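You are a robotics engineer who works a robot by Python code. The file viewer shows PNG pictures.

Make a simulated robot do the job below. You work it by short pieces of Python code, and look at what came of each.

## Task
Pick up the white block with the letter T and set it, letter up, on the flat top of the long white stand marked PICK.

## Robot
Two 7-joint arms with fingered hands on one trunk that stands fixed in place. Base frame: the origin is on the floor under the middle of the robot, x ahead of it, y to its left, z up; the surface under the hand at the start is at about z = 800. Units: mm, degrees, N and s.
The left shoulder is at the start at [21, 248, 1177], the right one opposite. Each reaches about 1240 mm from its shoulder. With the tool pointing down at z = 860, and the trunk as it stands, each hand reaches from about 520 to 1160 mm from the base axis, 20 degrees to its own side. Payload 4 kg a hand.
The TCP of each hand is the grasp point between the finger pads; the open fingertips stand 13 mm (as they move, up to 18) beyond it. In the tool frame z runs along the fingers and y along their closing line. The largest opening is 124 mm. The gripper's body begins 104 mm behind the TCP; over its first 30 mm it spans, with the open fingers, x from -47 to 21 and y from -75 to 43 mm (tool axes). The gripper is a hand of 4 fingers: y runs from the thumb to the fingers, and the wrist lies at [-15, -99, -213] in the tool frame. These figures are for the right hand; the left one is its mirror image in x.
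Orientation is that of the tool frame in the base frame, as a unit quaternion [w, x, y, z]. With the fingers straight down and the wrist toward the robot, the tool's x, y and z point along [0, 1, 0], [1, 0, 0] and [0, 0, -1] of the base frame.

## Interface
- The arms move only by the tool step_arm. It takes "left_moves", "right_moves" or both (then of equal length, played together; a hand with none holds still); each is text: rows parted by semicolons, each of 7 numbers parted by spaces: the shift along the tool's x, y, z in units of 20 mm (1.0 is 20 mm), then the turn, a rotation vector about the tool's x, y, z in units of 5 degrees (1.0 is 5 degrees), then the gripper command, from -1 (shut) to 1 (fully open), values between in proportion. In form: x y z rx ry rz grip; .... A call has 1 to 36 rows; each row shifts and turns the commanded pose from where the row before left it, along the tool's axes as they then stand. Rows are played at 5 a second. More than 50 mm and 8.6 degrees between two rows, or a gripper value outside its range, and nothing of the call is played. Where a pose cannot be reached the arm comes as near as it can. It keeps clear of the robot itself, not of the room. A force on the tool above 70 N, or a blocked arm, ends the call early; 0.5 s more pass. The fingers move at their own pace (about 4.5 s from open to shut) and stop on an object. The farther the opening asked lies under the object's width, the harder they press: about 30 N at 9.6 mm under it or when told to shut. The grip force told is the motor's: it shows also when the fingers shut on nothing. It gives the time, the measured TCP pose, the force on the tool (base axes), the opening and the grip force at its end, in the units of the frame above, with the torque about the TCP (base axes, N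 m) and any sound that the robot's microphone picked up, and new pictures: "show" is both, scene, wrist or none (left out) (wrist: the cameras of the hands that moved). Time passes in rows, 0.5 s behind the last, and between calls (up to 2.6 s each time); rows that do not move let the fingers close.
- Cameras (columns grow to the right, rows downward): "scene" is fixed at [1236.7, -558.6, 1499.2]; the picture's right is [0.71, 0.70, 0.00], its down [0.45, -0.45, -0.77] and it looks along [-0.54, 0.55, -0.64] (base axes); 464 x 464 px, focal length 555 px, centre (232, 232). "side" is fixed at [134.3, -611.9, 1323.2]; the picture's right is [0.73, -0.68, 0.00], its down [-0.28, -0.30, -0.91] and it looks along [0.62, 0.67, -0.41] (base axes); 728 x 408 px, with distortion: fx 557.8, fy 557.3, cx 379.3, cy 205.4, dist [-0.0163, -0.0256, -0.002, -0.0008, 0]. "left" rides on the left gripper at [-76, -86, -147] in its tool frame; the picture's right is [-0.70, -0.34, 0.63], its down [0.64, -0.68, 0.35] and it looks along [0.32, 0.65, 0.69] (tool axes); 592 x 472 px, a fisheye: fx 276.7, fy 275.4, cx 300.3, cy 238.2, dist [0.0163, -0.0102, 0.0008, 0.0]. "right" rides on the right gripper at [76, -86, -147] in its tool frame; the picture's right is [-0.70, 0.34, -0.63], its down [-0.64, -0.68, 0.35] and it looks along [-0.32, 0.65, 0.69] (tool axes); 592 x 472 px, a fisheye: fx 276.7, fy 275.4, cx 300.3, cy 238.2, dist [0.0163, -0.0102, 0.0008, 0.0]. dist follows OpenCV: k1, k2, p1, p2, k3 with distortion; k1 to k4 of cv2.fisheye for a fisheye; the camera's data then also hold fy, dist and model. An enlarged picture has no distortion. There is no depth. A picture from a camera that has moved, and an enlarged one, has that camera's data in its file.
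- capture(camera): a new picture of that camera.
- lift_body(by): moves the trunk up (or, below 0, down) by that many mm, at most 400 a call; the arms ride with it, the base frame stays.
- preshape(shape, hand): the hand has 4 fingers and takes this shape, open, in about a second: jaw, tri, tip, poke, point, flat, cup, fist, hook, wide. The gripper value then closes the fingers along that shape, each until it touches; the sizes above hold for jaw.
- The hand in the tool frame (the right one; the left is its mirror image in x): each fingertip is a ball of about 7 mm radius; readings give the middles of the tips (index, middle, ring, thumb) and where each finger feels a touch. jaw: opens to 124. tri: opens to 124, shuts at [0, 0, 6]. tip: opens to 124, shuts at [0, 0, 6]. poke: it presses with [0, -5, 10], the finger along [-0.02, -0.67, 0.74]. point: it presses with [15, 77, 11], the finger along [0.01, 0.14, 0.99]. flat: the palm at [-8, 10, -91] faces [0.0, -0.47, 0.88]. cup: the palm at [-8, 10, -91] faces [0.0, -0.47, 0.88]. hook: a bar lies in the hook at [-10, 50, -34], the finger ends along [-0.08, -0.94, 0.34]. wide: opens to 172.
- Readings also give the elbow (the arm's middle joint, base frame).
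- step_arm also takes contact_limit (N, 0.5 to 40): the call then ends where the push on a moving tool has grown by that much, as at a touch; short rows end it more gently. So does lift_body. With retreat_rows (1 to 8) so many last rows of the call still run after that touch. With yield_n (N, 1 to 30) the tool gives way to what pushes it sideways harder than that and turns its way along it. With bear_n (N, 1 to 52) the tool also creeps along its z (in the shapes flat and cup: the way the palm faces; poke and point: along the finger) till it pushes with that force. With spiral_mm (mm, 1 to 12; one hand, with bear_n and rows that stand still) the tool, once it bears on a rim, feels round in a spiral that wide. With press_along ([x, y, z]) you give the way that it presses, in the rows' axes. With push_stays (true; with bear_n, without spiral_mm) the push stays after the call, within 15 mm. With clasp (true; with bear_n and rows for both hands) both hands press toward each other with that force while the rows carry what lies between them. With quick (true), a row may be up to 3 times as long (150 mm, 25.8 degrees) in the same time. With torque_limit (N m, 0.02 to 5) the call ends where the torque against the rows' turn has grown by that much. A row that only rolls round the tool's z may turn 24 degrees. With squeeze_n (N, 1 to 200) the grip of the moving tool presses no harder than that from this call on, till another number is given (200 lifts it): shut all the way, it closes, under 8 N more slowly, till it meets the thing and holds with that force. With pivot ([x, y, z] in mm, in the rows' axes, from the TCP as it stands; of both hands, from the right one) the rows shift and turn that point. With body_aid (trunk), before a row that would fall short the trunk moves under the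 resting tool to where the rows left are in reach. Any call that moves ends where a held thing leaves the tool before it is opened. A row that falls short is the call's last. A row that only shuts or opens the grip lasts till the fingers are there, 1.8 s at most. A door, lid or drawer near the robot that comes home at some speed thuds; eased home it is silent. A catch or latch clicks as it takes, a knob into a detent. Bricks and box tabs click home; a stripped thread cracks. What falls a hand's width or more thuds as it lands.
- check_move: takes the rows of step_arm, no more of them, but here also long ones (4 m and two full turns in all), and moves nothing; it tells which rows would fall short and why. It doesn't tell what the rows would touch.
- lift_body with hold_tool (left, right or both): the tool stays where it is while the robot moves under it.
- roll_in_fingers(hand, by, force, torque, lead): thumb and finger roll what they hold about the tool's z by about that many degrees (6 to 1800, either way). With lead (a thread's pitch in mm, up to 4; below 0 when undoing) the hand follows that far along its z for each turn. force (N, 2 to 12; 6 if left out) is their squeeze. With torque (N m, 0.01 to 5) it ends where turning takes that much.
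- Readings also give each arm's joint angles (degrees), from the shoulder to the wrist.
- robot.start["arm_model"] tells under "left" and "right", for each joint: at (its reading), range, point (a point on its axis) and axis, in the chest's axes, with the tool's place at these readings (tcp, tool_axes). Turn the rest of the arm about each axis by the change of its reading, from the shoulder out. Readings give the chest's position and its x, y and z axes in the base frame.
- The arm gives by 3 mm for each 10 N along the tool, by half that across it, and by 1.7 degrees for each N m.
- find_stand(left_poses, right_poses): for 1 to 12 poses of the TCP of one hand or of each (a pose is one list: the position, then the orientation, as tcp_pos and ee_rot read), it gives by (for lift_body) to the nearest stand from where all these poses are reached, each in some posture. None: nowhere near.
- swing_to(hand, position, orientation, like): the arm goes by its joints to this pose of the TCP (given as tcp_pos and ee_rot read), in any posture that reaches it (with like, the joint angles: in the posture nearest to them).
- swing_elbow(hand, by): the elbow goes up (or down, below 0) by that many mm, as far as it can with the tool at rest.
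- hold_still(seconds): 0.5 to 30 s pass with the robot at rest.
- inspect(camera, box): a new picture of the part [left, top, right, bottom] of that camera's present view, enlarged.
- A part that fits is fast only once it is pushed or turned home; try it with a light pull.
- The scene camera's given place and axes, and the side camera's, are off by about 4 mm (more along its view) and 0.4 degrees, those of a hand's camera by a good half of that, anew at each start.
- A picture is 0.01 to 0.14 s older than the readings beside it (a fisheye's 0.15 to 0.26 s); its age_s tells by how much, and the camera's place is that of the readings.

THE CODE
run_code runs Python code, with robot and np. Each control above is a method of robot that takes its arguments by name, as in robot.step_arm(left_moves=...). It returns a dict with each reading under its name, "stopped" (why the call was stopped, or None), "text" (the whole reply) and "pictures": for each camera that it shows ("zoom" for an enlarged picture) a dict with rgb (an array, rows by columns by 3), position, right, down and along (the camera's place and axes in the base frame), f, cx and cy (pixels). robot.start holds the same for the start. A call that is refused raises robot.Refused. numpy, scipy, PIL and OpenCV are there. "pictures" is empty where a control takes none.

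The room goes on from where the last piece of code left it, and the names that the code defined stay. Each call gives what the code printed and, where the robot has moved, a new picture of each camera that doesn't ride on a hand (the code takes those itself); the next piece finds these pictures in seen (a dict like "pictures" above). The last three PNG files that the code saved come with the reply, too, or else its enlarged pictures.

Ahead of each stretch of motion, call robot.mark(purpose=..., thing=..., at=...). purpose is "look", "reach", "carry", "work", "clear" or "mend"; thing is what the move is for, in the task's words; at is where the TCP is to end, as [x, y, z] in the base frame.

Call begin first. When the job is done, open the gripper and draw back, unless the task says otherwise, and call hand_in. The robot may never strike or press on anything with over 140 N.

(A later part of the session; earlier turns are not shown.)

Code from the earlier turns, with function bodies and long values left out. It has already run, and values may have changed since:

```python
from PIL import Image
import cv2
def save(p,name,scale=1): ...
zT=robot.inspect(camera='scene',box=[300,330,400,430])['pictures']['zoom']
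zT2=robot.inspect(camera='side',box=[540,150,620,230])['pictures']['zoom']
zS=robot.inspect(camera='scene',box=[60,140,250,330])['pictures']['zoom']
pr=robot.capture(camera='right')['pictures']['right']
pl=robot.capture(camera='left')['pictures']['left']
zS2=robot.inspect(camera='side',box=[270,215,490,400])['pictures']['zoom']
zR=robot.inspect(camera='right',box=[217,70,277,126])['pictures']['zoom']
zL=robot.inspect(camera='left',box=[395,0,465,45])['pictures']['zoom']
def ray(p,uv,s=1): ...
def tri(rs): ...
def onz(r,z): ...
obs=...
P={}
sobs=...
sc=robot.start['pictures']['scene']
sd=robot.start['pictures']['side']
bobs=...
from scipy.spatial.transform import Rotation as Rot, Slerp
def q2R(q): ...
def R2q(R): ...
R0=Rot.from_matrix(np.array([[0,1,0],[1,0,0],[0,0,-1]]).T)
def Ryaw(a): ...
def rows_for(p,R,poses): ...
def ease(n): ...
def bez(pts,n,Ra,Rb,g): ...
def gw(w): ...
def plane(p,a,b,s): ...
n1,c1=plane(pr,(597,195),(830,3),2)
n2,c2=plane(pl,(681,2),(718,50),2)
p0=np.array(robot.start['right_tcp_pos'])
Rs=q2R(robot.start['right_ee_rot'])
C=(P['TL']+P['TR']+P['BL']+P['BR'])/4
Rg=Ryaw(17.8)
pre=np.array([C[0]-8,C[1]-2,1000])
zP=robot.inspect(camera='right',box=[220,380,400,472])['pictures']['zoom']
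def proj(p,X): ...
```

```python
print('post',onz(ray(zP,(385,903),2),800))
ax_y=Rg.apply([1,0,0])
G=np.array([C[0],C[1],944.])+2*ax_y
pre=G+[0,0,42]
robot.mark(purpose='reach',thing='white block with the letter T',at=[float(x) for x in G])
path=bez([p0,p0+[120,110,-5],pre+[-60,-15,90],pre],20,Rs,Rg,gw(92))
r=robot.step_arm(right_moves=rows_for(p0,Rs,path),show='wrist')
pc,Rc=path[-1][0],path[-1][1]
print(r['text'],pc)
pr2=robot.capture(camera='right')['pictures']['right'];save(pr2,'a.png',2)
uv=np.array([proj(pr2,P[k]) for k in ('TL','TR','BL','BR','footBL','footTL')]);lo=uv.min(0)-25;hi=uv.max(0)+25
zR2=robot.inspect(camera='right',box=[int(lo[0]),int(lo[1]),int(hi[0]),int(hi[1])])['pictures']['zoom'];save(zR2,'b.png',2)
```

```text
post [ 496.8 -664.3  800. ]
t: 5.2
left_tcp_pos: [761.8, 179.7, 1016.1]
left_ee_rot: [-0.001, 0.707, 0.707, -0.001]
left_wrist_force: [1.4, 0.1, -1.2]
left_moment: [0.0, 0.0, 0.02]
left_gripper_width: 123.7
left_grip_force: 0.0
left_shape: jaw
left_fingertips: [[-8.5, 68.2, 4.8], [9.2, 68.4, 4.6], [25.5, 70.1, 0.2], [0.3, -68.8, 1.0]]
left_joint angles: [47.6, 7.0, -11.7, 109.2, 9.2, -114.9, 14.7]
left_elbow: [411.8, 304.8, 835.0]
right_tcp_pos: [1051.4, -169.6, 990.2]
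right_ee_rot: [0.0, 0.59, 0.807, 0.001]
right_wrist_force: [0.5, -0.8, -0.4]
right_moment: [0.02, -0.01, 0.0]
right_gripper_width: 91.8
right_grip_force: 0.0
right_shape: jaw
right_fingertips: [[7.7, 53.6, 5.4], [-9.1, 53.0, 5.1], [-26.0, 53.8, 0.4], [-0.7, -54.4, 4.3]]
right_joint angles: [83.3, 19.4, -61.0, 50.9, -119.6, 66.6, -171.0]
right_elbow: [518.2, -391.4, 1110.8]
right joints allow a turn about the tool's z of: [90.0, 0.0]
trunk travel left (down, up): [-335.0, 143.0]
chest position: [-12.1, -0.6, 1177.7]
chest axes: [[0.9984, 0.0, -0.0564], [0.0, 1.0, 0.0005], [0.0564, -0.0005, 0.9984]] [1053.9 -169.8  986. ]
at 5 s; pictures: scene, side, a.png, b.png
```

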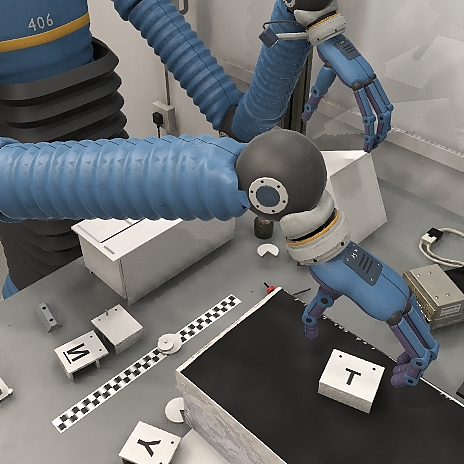

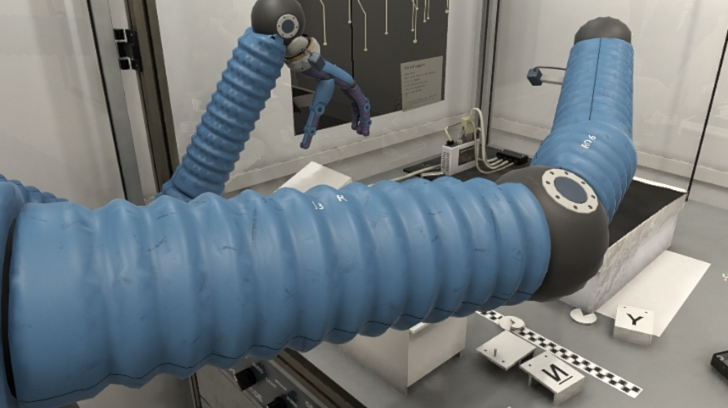

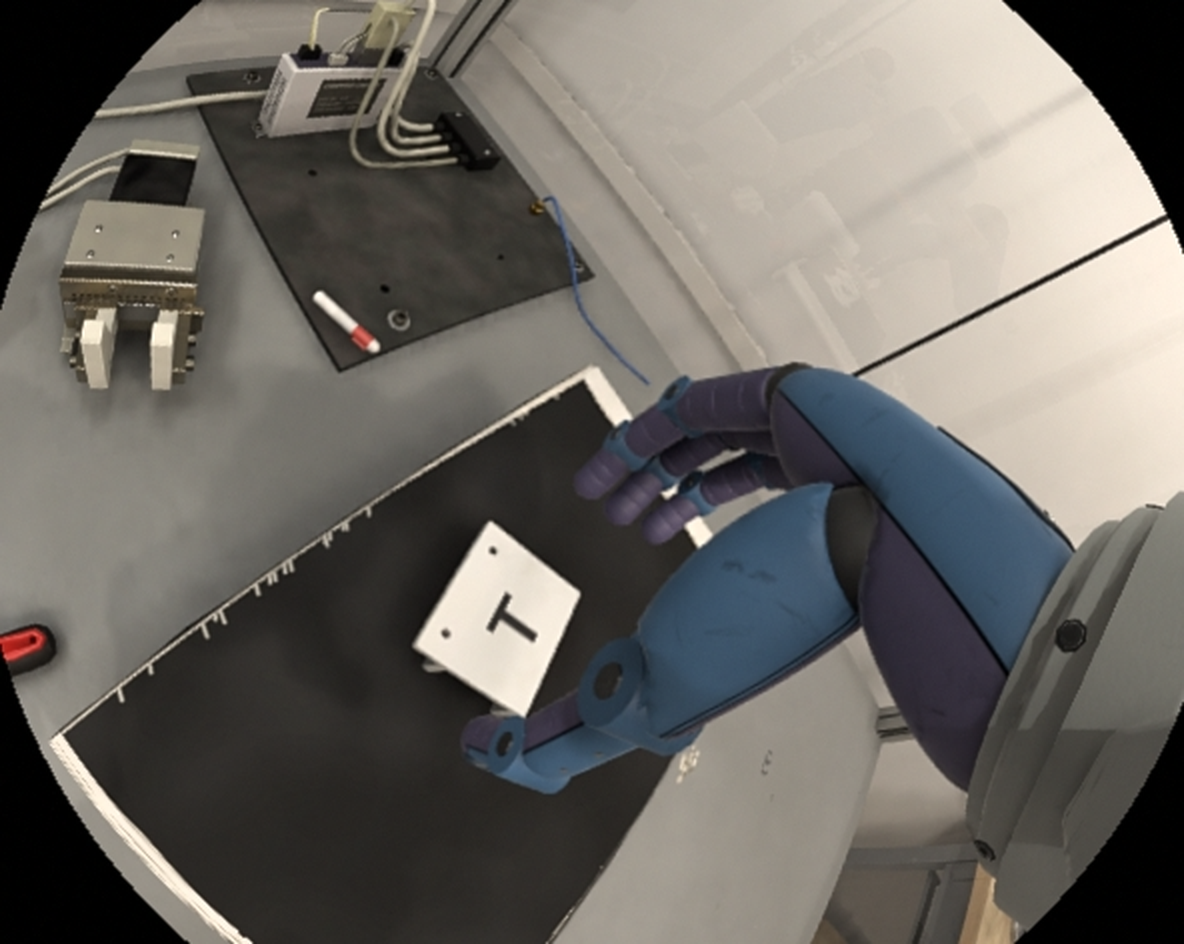

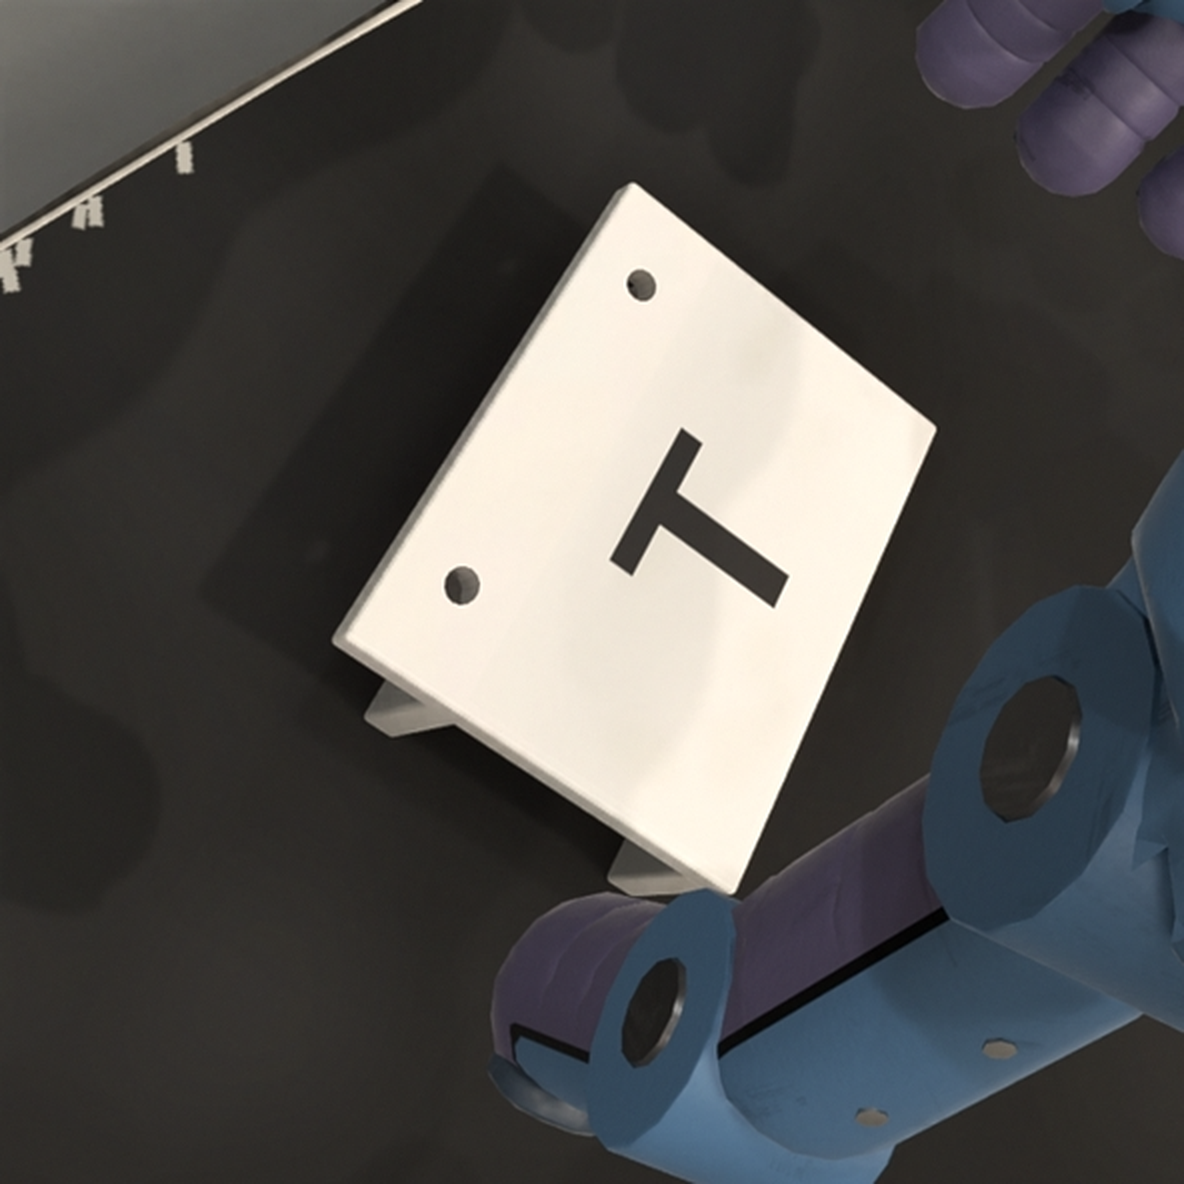

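```python
cp=robot.capture(camera='right');print(cp['text']); print({a:b for a,b in zR2.items() if a!='rgb'}, r['pictures']['right']['position'])
o2={'TL':(345,637),'TR':(633,181),'BR':(937,429),'BL':(736,893),'hL':(462,585),'hR':(641,285),'footTL':(363,718)}
P2={}
for k,uv in o2.items():
    X,e=tri([ray(zR2,uv,2),ray(zR2,uv,2),ray(zR2,uv,2)]+[ray(*a) for a in obs[k]]);P2[k]=X
    print(k,X,e,'pairs',[tri([ray(zR2,uv,2),ray(*a)]) for a in obs[k]])
tp=np.array(r['right_tcp_pos']);Rm=q2R(r['right_ee_rot'])
tips=tp+Rm.apply(np.array(r['right_fingertips']))
print([2*proj(zR2,t) for t in tips])
zs=robot.inspect(camera='scene',box=[290,280,440,430])['pictures']['zoom']
im=cv2.resize(np.asarray(zs['rgb']).astype(np.uint8),None,fx=2,fy=2,interpolation=cv2.INTER_CUBIC)
for t in tips:
    u=2*proj(zs,t);cv2.circle(im,(int(u[0]),int(u[1])),int(2*7*zs['f']/((t-zs['position'])@zs['along'])),(0,255,0),1)
Image.fromarray(im).save('a.png')
for k in P2: print(k,Rm.inv().apply(P2[k]-tp))
```

```text
taken
{'position': array([ 946.9, -123.9, 1134.7]), 'right': array([ 0.5, -0.6,  0.6]), 'down': array([-0.5, -0.8, -0.3]), 'along': array([ 0.7, -0.1, -0.7]), 'f': 922.2, 'cx': 502.0, 'cy': 14.9, 'age_s': 0.18} [ 946.9 -123.9 1134.7]
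TL [1016.5 -155.9  942.3] [0.7, 0.7, 0.7, 3.6, 5.1, 1.8, 1.2] pairs [(array([1016. , -155.1,  946.7]), [0.5, 0.5]), (array([1020. , -157.8,  935.3]), [0.5, 0.5]), (array([1017.3, -155.5,  943.2]), [0.7, 0.7]), (array([1016.8, -155.6,  941.8]), [0.9, 0.9])]
TR [1076.5 -136.7  942.8] [0.3, 0.3, 0.3, 3.8, 4.9, 2.3, 1.4] pairs [(array([1075.9, -135.7,  945.7]), [1.6, 1.6]), (array([1081.7, -138.2,  935.9]), [0.9, 0.9]), (array([1076.7, -136.1,  943.9]), [1.2, 1.2]), (array([1076.2, -136.5,  942.2]), [0.8, 0.8])]
BR [1092.8 -187.4  943. ] [0.4, 0.4, 0.4, 3.1, 5.0, 2.7] pairs [(array([1092. , -186. ,  944.8]), [1.2, 1.2]), (array([1098.1, -190.1,  936.1]), [0.6, 0.6]), (array([1091.5, -185.6,  945.4]), [1.3, 1.3])]
BL [1033.1 -206.6  943.1] [0.4, 0.4, 0.4, 3.0, 4.9, 1.8] pairs [(array([1032.3, -205. ,  945.7]), [0.1, 0.1]), (array([1036.5, -209.5,  936.9]), [0.6, 0.6]), (array([1033. , -205.2,  944.6]), [0.5, 0.5])]
hL [1029.1 -160.   943.2] [0.3, 0.3, 0.3, 3.4, 4.9, 2.0, 1.0] pairs [(array([1028.5, -159. ,  946.7]), [0.7, 0.7]), (array([1032.7, -162.1,  936.8]), [0.9, 0.9]), (array([1029.6, -159.3,  944.3]), [0.9, 0.9]), (array([1029.3, -159.7,  942.6]), [0.6, 0.6])]
hR [1068.6 -147.3  943.2] [0.3, 0.3, 0.3, 3.5, 4.9, 2.4, 1.0] pairs [(array([1067.9, -146.3,  946.1]), [1.4, 1.4]), (array([1073.4, -149.1,  936.4]), [0.8, 0.8]), (array([1068.8, -146.5,  944.4]), [1.3, 1.3]), (array([1068.3, -147.1,  942.9]), [0.6, 0.6])]
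footTL [1022.2 -168.9  918.2] [0.3, 0.3, 0.3, 3.8, 2.3, 2.2] pairs [(array([1024.4, -170.5,  913.4]), [1.0, 1.0]), (array([1021.6, -167.6,  921. ]), [0.5, 0.5]), (array([1021.4, -167.7,  919. ]), [0.8, 0.8])]
[array([993.4,  35.2]), array([1091.4,  128.5]), array([1214.6,  199.8]), array([ 614. , 1023.2])]
TL [ 23.6 -29.2  47.8]
TR [23.7 33.8 47.5]
BR [-29.6  33.9  47.2]
BL [-29.7 -28.8  47. ]
hL [ 15.8 -18.4  47. ]
hR [16. 23. 47.]
footTL [  9.5 -27.7  72. ]
at 5 s; pictures: a.png
```

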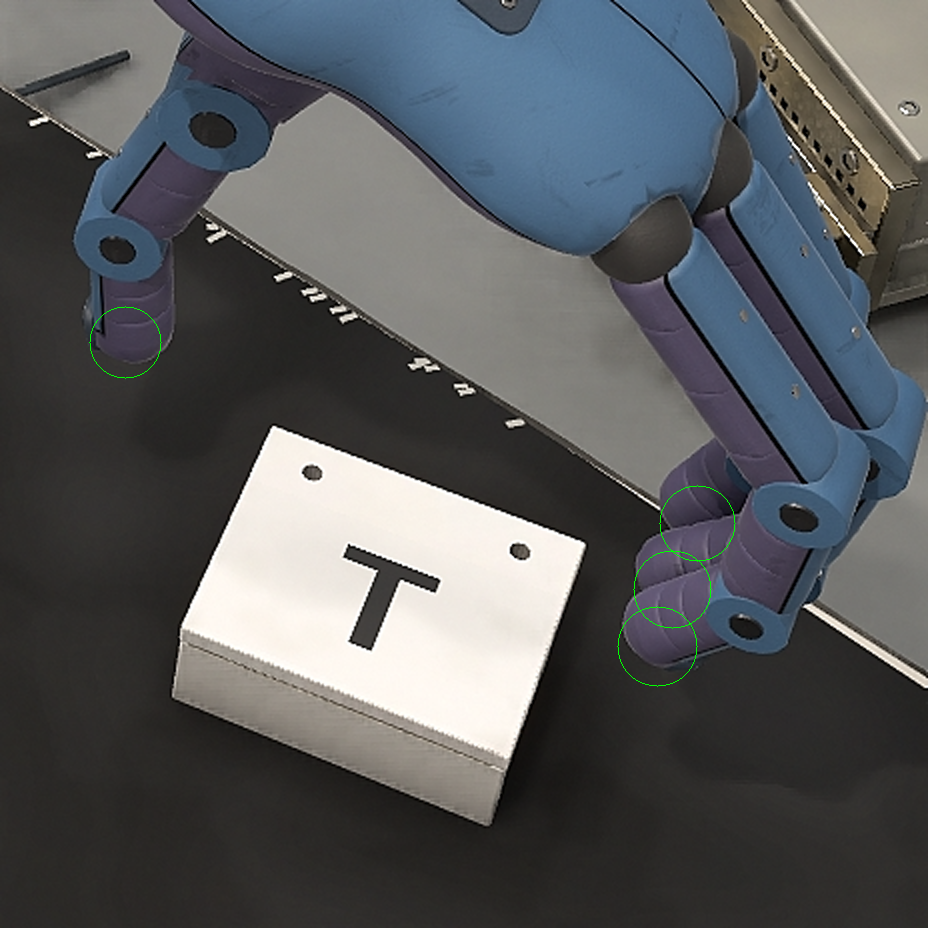

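```python
from scipy.optimize import least_squares
camof={id(zT):0,id(zS):0,id(zs):0,id(sc):0,id(zT2):1,id(zS2):1,id(sd):1,id(zR):2,id(pr):2,id(zR2):2,id(pr2):2,id(zL):3,id(pl):3}
allobs={k:list(v) for k,v in {**obs,**sobs,**bobs}.items()}
for k,uv in o2.items(): allobs[k].append((zR2,uv,2))
allobs['boxNL'].append((pr2,(58,737),2))
names=list(allobs)
known=[(tips[3],(zs,(132,322),2)),(tips[2],(zs,(664,626),2)),(tips[1],(zs,(676,569),2)),(tips[0],(zs,(700,500),2)),(tips[0],(zR2,(973,51),2)),(tips[1],(zR2,(1075,138),2))]
def cres(x,X,a):
    p=a[0];c=camof[id(p)];M=np.array([p['right'],p['down'],p['along']]).T
    o,d=ray(*a);o=o+M@x[6*c:6*c+3];d=Rot.from_rotvec(M@np.radians(x[6*c+3:6*c+6])).apply(d)
    return np.cross(X-o,d),np.linalg.norm(X-o)/p['f']
def fun(x):
    out=[]
    for i,k in enumerate(names):
        for a in allobs[k]:
            e,mmpx=cres(x,x[24+3*i:27+3*i],a);out+=list(e/np.hypot(mmpx*0.8,0.3 if not k.startswith('box') else 2))
    for X,a in known:
        e,_=cres(x,X,a);out+=list(e/0.5)
    for c in range(4):
        s=1 if c<2 else .55
        out+=list(x[6*c:6*c+3]/(np.array([3,3,5])*s))+list(x[6*c+3:6*c+6]/(.3*s))
    return np.array(out)
sol=least_squares(fun,np.r_[np.zeros(24),np.concatenate([P[k] for k in names])])
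cov=np.linalg.inv(sol.jac.T@sol.jac);sdv=np.sqrt(np.diag(cov))
print(sol.cost,np.round(sol.x[:24].reshape(4,6),2).tolist())
B={k:sol.x[24+3*i:27+3*i] for i,k in enumerate(names)}
for i,k in enumerate(names): print(k,B[k],sdv[24+3*i:27+3*i],Rm.inv().apply(B[k]-tp))
```

```text
12.557782878523321 [[-1.12, 1.71, 0.27, -0.21, 0.01, -0.06], [-0.1, 0.11, 2.14, 0.05, 0.15, -0.01], [2.32, -0.93, -4.92, 0.16, -0.08, -0.09], [0.66, 0.41, -0.86, -0.02, 0.09, 0.01]]
TL [1017.2 -156.5  942.4] [0.4 0.4 0.5] [ 22.9 -28.7  47.8]
TR [1078.1 -136.9  942.9] [0.4 0.4 0.5] [23.  35.3 47.4]
BR [1094.5 -188.2  943.3] [0.4 0.4 0.5] [-30.9  35.3  46.9]
BL [1034.  -207.8  943.3] [0.4 0.4 0.5] [-31.1 -28.2  46.8]
hL [1030.1 -160.7  943.3] [0.4 0.3 0.5] [ 14.9 -17.7  46.9]
hR [1070.1 -147.7  943.4] [0.4 0.3 0.5] [15.2 24.4 46.9]
footBL [1034.4 -207.5  920.2] [0.4 0.4 0.5] [-31.1 -27.8  69.9]
footTL [1021.7 -169.   920. ] [0.5 0.4 0.6] [  9.5 -28.2  70.1]
nearR [ 540.7 -237.6  913.3] [1.  0.9 1.6] [  90.  -507.4   76.2]
farR [ 659.3 -237.5  913.4] [0.9 0.8 1.3] [  54.2 -394.3   76.2]
farL [659.3  38.9 913.4] [1.1 1.3 1.6] [ 317.6 -310.5   76.7]
nearL [540.7  37.6 913.7] [1.3 1.5 1.9] [ 352.3 -424.    76.2]
boxNL [ 884.3 -104.4  919.9] [1.3 1.2 1.6] [ 112.8 -139.6   70.2]
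boxNR [ 889.2 -305.4  921.3] [2.2 1.8 2.7] [ -80.3 -195.9   68.5]
boxFL [1215.8 -101.3  923.9] [6.6 2.2 3.6] [ 15.2 177.3  66.6]
at 5 s; pictures: none, as the robot has not moved
```

```python
Cb=(B['TL']+B['TR']+B['BL']+B['BR'])/4
G=np.array([Cb[0],Cb[1],943.])+3*ax_y
robot.mark(purpose='reach',thing='white block with the letter T',at=[float(x) for x in G])
st=(tp+pc)/2
path=[(st+(G-st)*s,Rg,gw(84)) for s in ease(6)]
r=robot.step_arm(right_moves=rows_for(st,Rg,path),show='wrist')
def show(r): print('\n'.join(l for l in r['text'].split('\n') if not l.startswith('left')), r['stopped'])
show(r);print(G)
save(robot.inspect(camera='scene',box=[290,310,420,440])['pictures']['zoom'],'a.png',2)
save(robot.inspect(camera='right',box=[200,220,380,410])['pictures']['zoom'],'b.png',1.5)
```

```text
t: 6.7
right_tcp_pos: [1053.8, -167.5, 943.9]
right_ee_rot: [0.0, 0.59, 0.807, 0.001]
right_wrist_force: [-0.3, 0.5, 0.4]
right_moment: [0.01, -0.02, 0.01]
right_gripper_width: 84.6
right_grip_force: 0.1
right_shape: jaw
right_fingertips: [[8.2, 49.1, 5.4], [-9.1, 49.4, 4.4], [-25.1, 49.7, 0.7], [-0.2, -50.5, 3.8]]
right_joint angles: [81.1, 19.3, -61.9, 50.3, -120.0, 63.7, -171.0]
right_elbow: [511.6, -389.2, 1090.4]
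right joints allow a turn about the tool's z of: [90.0, 0.0]
trunk travel left (down, up): [-335.0, 143.0]
chest position: [-12.0, -0.6, 1177.7]
chest axes: [[0.9984, 0.0, -0.0566], [0.0, 1.0, 0.0005], [0.0566, -0.0005, 0.9984]] None
[1055.  -169.5  943. ]
at 7 s; pictures: scene, side, a.png, b.png
```

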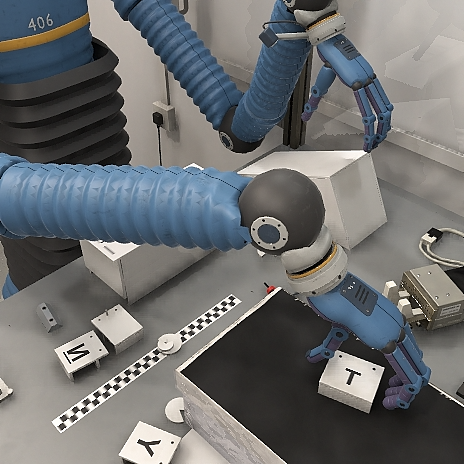

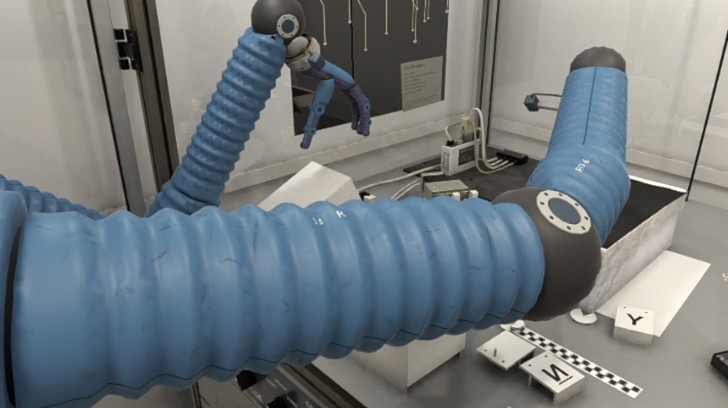

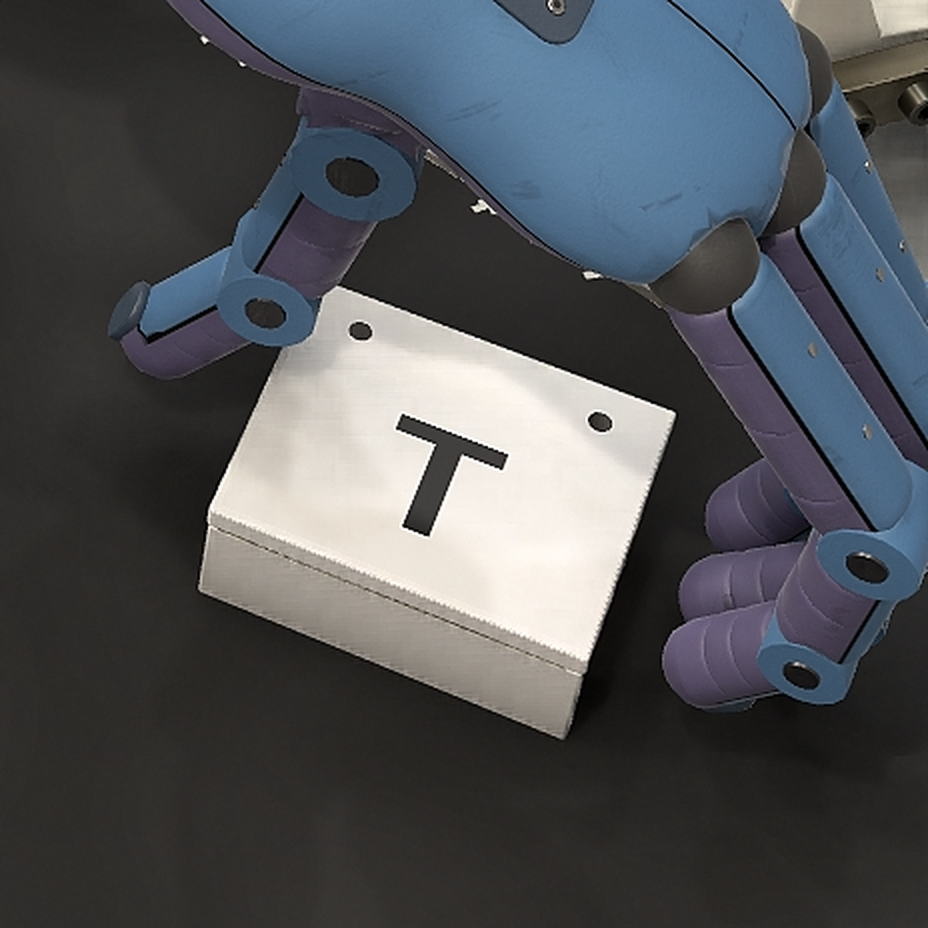

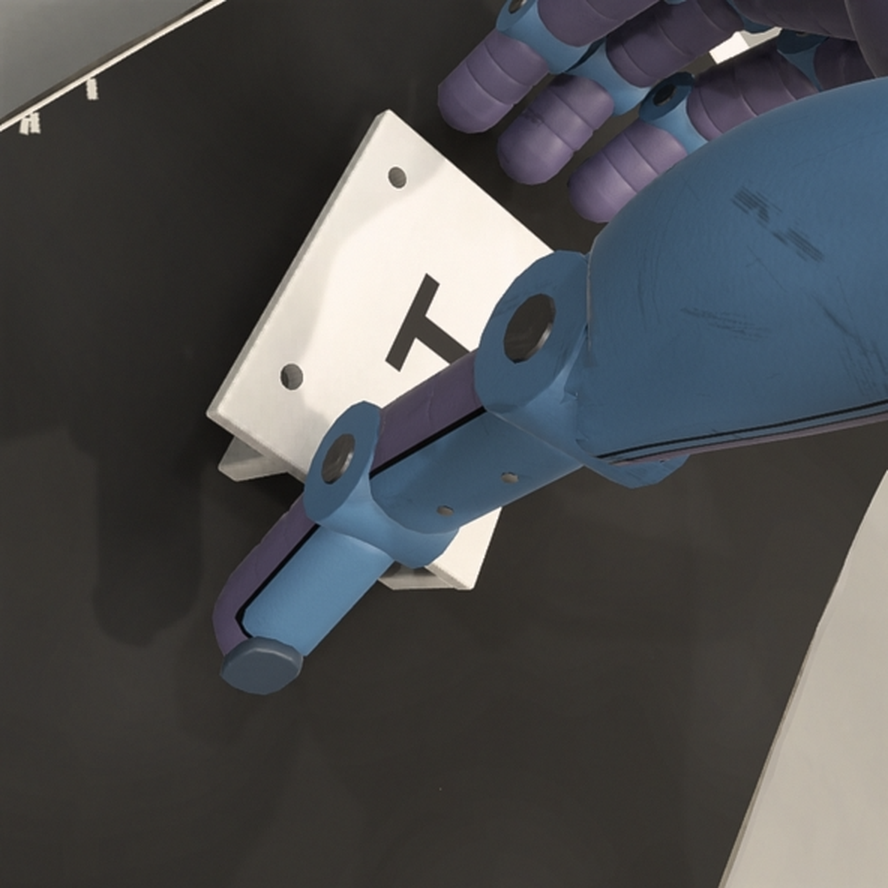

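```python
def cray(c,p,uv,s):
    x=sol.x;M=np.array([p['right'],p['down'],p['along']]).T
    o,d=ray(p,uv,s);return o+M@x[6*c:6*c+3],Rot.from_rotvec(M@np.radians(x[6*c+3:6*c+6])).apply(d)
def ontoolx(rr,r,x):
    tp=np.array(r['right_tcp_pos']);Rm=q2R(r['right_ee_rot'])
    o=Rm.inv().apply(rr[0]-tp);d=Rm.inv().apply(rr[1]);return o+d*(x-o[0])/d[0]
za=robot.inspect(camera='scene',box=[290,310,420,440])['pictures']['zoom']
zb=robot.inspect(camera='right',box=[200,220,380,410])['pictures']['zoom']
print('thumb IP',ontoolx(cray(0,za,(264,312),2),r,-9),ontoolx(cray(2,zb,(339,458),1.5),r,9))
print('thumb MP',ontoolx(cray(0,za,(352,177),2),r,-10),ontoolx(cray(2,zb,(530,327),1.5),r,10))
print('ring DIP',ontoolx(cray(0,za,(800,674),2),r,-34),'PIP',ontoolx(cray(0,za,(866,566),2),r,-36))
print(r.keys())
```

```text
thumb IP [ -9.  -32.7 -23.4] [  9.  -33.2 -15. ]
thumb MP [-10.  -22.4 -64.4] [ 10.  -19.5 -50.2]
ring DIP [-34.   63.3 -19.4] PIP [-36.   67.  -52.7]
dict_keys(['stopped', 'text', 't', 'left_tcp_pos', 'left_ee_rot', 'left_wrist_force', 'left_moment', 'left_gripper_width', 'left_grip_force', 'left_shape', 'left_fingertips', 'left_joint angles', 'left_elbow', 'right_tcp_pos', 'right_ee_rot', 'right_wrist_force', 'right_moment', 'right_gripper_width', 'right_grip_force', 'right_shape', 'right_fingertips', 'right_joint angles', 'right_elbow', "right joints allow a turn about the tool's z of", 'trunk travel left (down, up)', 'chest position', 'chest axes', 'pictures'])
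at 7 s; pictures: 026_zoom.png, 027_zoom.png
```

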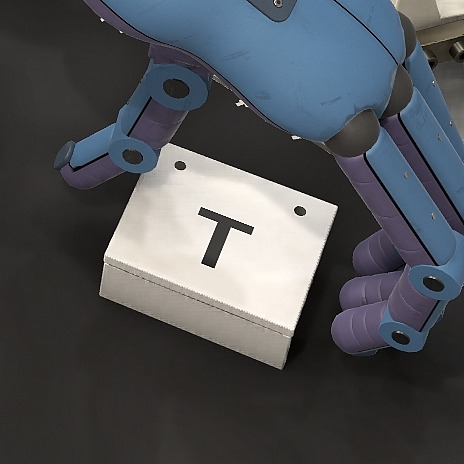

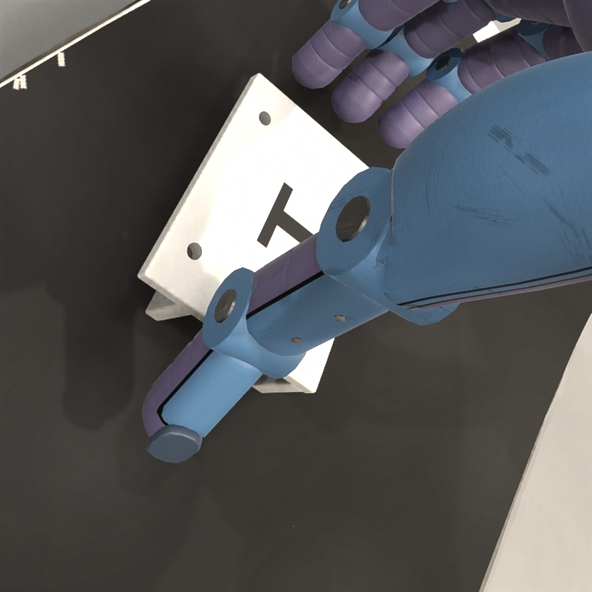

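```python
tp=np.array(r['right_tcp_pos'])
G2=np.array([G[0]+0.3,G[1]+0.5,943.3])
path=[(tp+(G2-tp)*s,Rg,gw(71)) for s in (0.5,1)]
r=robot.step_arm(right_moves=rows_for(tp,Rg,path))
show(r)
za=robot.inspect(camera='scene',box=[290,310,420,440])['pictures']['zoom'];save(za,'a.png',2)
zb=robot.inspect(camera='right',box=[200,220,380,410])['pictures']['zoom'];save(zb,'b.png',1.5)
```

```text
t: 7.6
right_tcp_pos: [1053.7, -167.8, 942.9]
right_ee_rot: [0.0, 0.59, 0.807, 0.001]
right_wrist_force: [0.6, -0.4, -0.7]
right_moment: [0.01, -0.01, 0.0]
right_gripper_width: 70.4
right_grip_force: 0.0
right_shape: jaw
right_fingertips: [[8.0, 42.2, 5.2], [-8.7, 42.1, 5.3], [-25.7, 44.1, -0.2], [-0.1, -39.5, 6.0]]
right_touch: [[7.4, 34.7, 5.1], -, -, [1.0, -28.1, 1.6]]
right_joint angles: [81.0, 19.3, -61.9, 50.1, -119.9, 63.6, -171.2]
right_elbow: [516.0, -388.1, 1092.3]
right joints allow a turn about the tool's z of: [90.0, 0.0]
trunk travel left (down, up): [-335.0, 143.0]
chest position: [-12.1, -0.6, 1177.7]
chest axes: [[0.9984, 0.0, -0.0565], [0.0, 1.0, 0.0005], [0.0565, -0.0005, 0.9984]] None
at 8 s; pictures: scene, side, a.png, b.png
```

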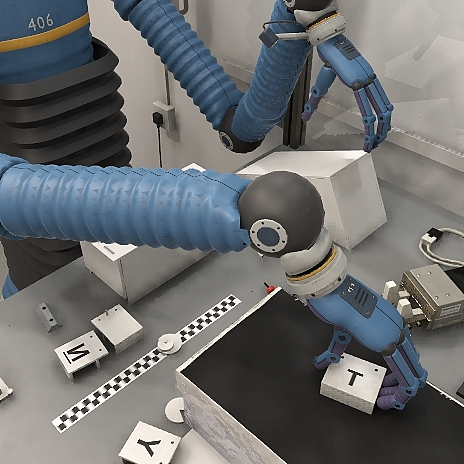

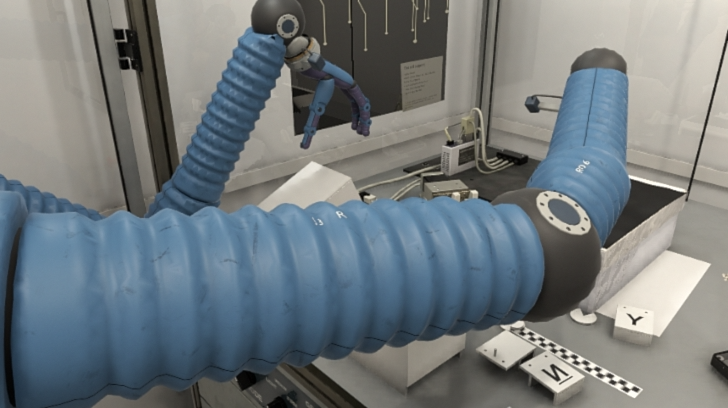

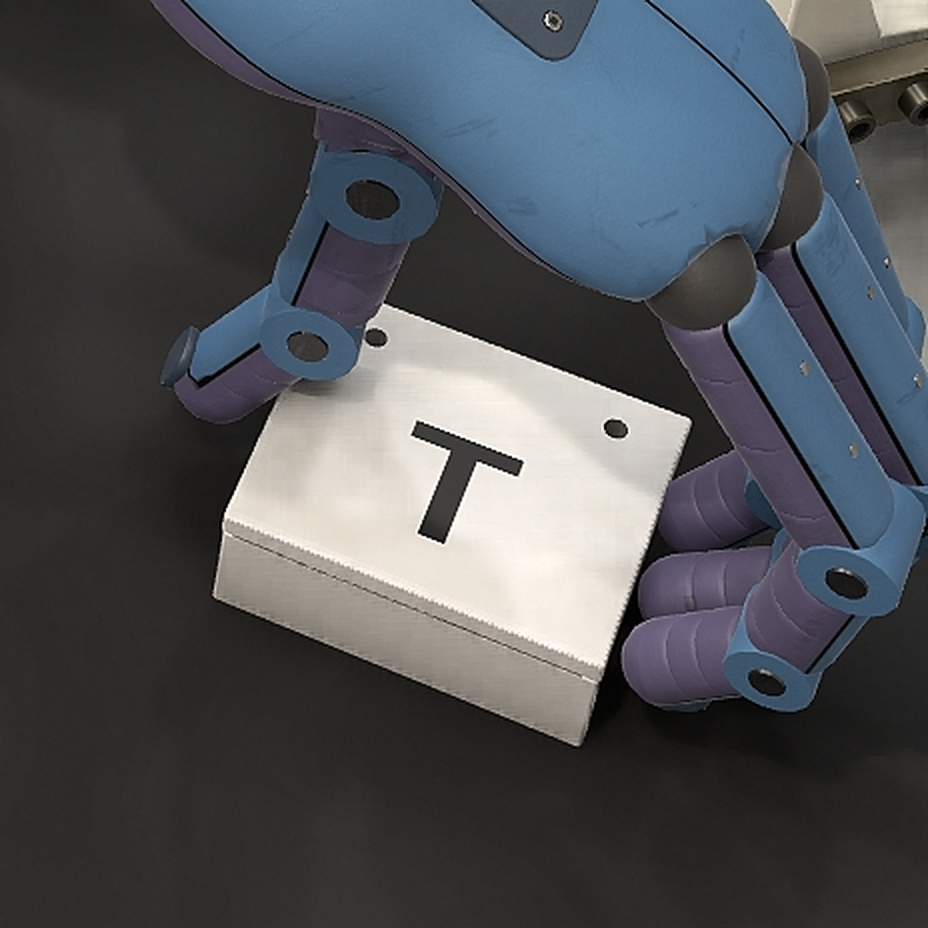

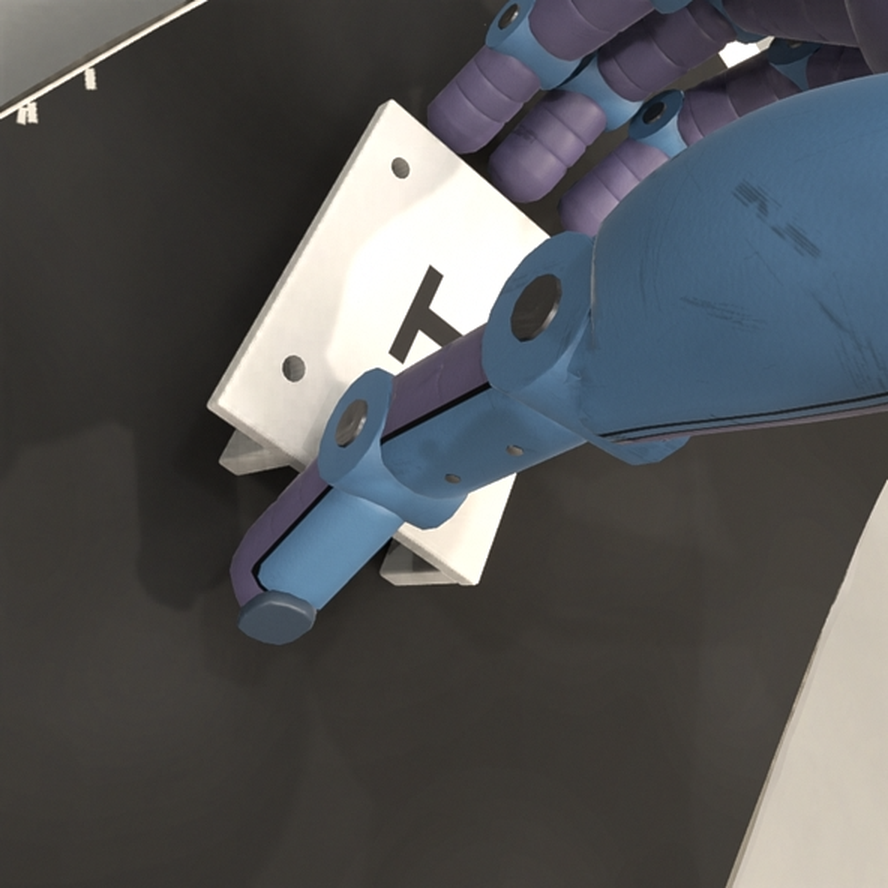

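```python
r=robot.step_arm(right_moves='0 0 0 0 0 0 -1; 0 0 0 0 0 0 -1',squeeze_n=9)
show(r)
za=robot.inspect(camera='scene',box=[290,310,420,440])['pictures']['zoom'];save(za,'a.png',2)
zb=robot.inspect(camera='right',box=[200,220,380,410])['pictures']['zoom'];save(zb,'b.png',1.5)
```

```text
t: 8.5
right_tcp_pos: [1055.5, -168.8, 944.7]
right_ee_rot: [0.0, 0.59, 0.807, 0.0]
right_wrist_force: [0.8, -0.3, 2.0]
right_mean force: [0.07, 0.09, 0.91]
right_moment: [-0.03, 0.07, 0.0]
right_gripper_width: 63.2
right_grip_force: 9.2
right_shape: jaw
right_fingertips: [[8.3, 39.3, 4.9], [-9.1, 40.3, 5.0], [-25.1, 39.4, 0.4], [0.3, -39.4, 5.7]]
right_touch: [[7.8, 32.9, 4.9], [-8.7, 34.3, 4.9], [-25.0, 33.2, 1.7], [0.7, -29.7, 3.1]]
right_joint angles: [81.1, 19.2, -61.9, 50.0, -119.9, 63.6, -171.3]
right_elbow: [513.8, -388.2, 1091.5]
right joints allow a turn about the tool's z of: [90.0, 0.0]
trunk travel left (down, up): [-335.0, 143.0]
chest position: [-12.2, -0.6, 1177.7]
chest axes: [[0.9984, 0.0, -0.0563], [0.0, 1.0, 0.0005], [0.0563, -0.0005, 0.9984]] None
at 8 s; pictures: scene, side, a.png, b.png
```

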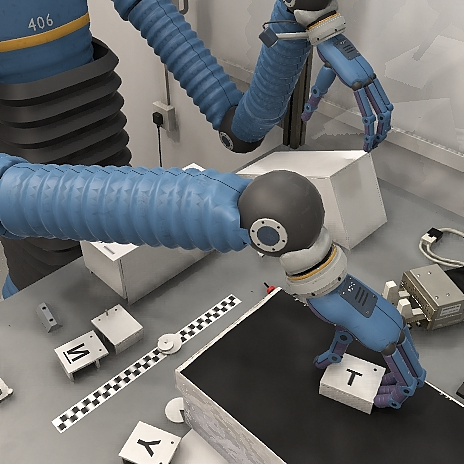

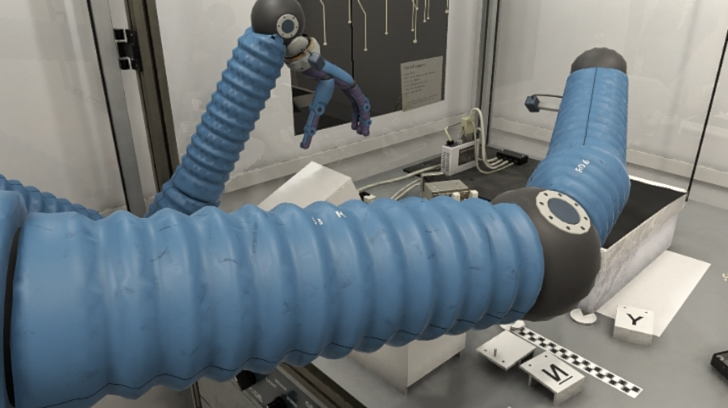

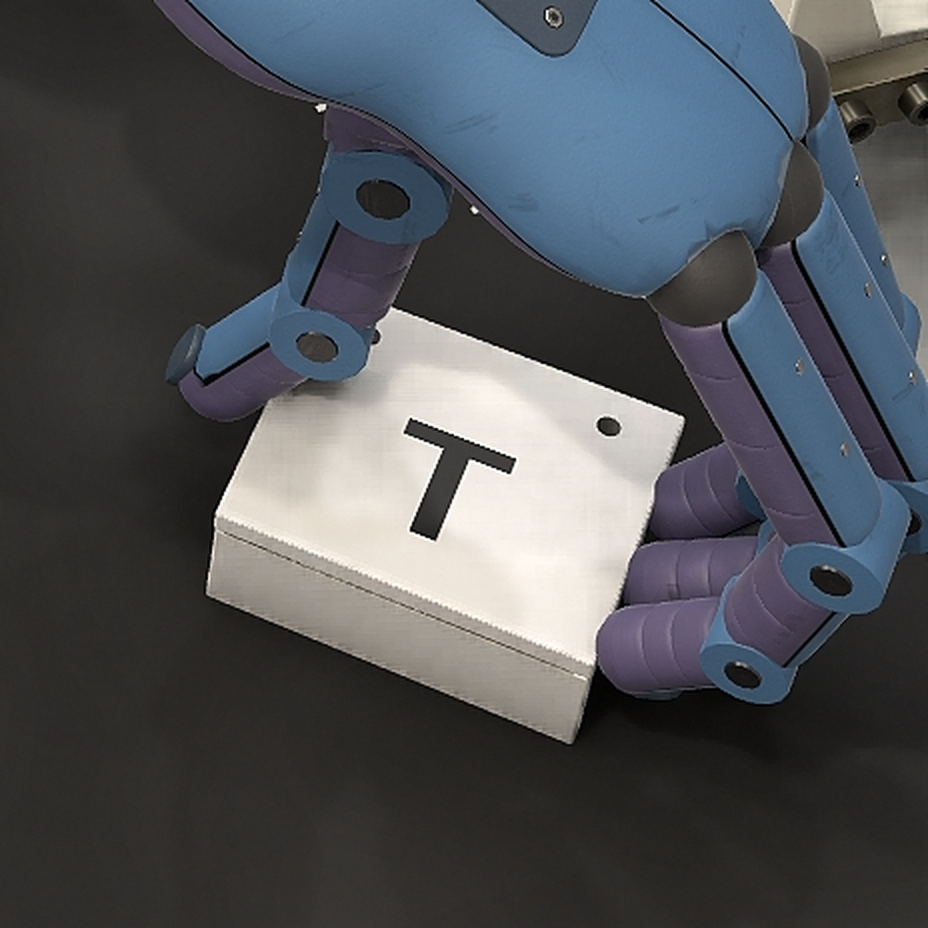

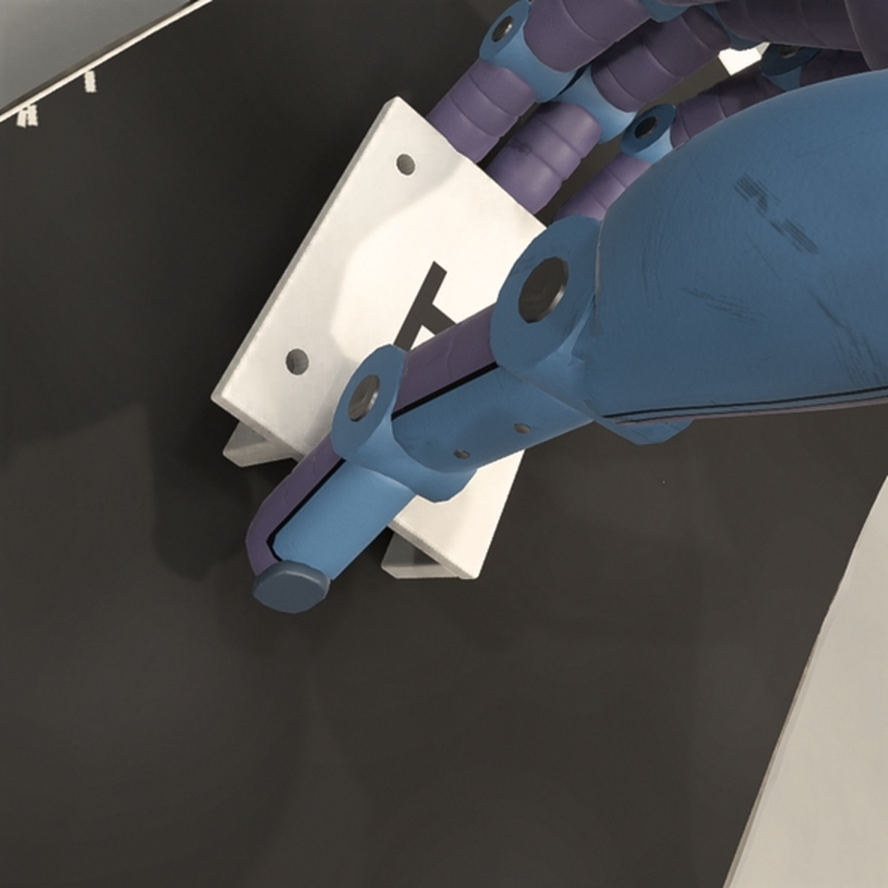

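```python
grasp_z=r['right_tcp_pos'][2]
Sc=(B['nearR']+B['farR']+B['farL']+B['nearL'])/4;print(Sc)
robot.mark(purpose='carry',thing='white block with the letter T',at=[600.,-105.,938.])
tp=np.array(r['right_tcp_pos'])
path=[(tp+np.array([-3*s*s,0,25*s]),Rg,-1) for s in ease(5)]
r=robot.step_arm(right_moves=rows_for(tp,Rg,path))
show(r)
za=robot.inspect(camera='scene',box=[290,300,420,430])['pictures']['zoom'];save(za,'a.png',2)
zb2=robot.inspect(camera='right',box=[200,220,380,410])['pictures']['zoom'];save(zb2,'b.png',1.5)
```

```text
[600.  -99.6 913.5]
t: 9.9
right_tcp_pos: [1052.0, -169.5, 967.5]
right_ee_rot: [0.0, 0.59, 0.807, 0.001]
right_wrist_force: [-0.3, 0.2, 0.1]
right_moment: [-0.02, -0.05, -0.04]
right_gripper_width: 62.8
right_grip_force: 9.3
right_shape: jaw
right_fingertips: [[8.3, 39.3, 4.9], [-9.1, 40.3, 5.0], [-24.7, 39.0, 0.0], [0.3, -39.4, 5.7]]
right_touch: [[8.3, 33.4, 4.3], [-9.4, 34.3, 4.5], [-25.2, 33.2, 1.2], [-0.8, -29.7, 3.2]]
right_joint angles: [82.4, 19.6, -61.9, 50.8, -119.4, 65.1, -170.8]
right_elbow: [513.7, -391.3, 1101.4]
right joints allow a turn about the tool's z of: [90.0, 0.0]
trunk travel left (down, up): [-335.0, 143.0]
chest position: [-12.0, -0.5, 1177.7]
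chest axes: [[0.9984, 0.0, -0.0565], [0.0, 1.0, 0.0005], [0.0565, -0.0005, 0.9984]] None
at 10 s; pictures: scene, side, a.png, b.png
```

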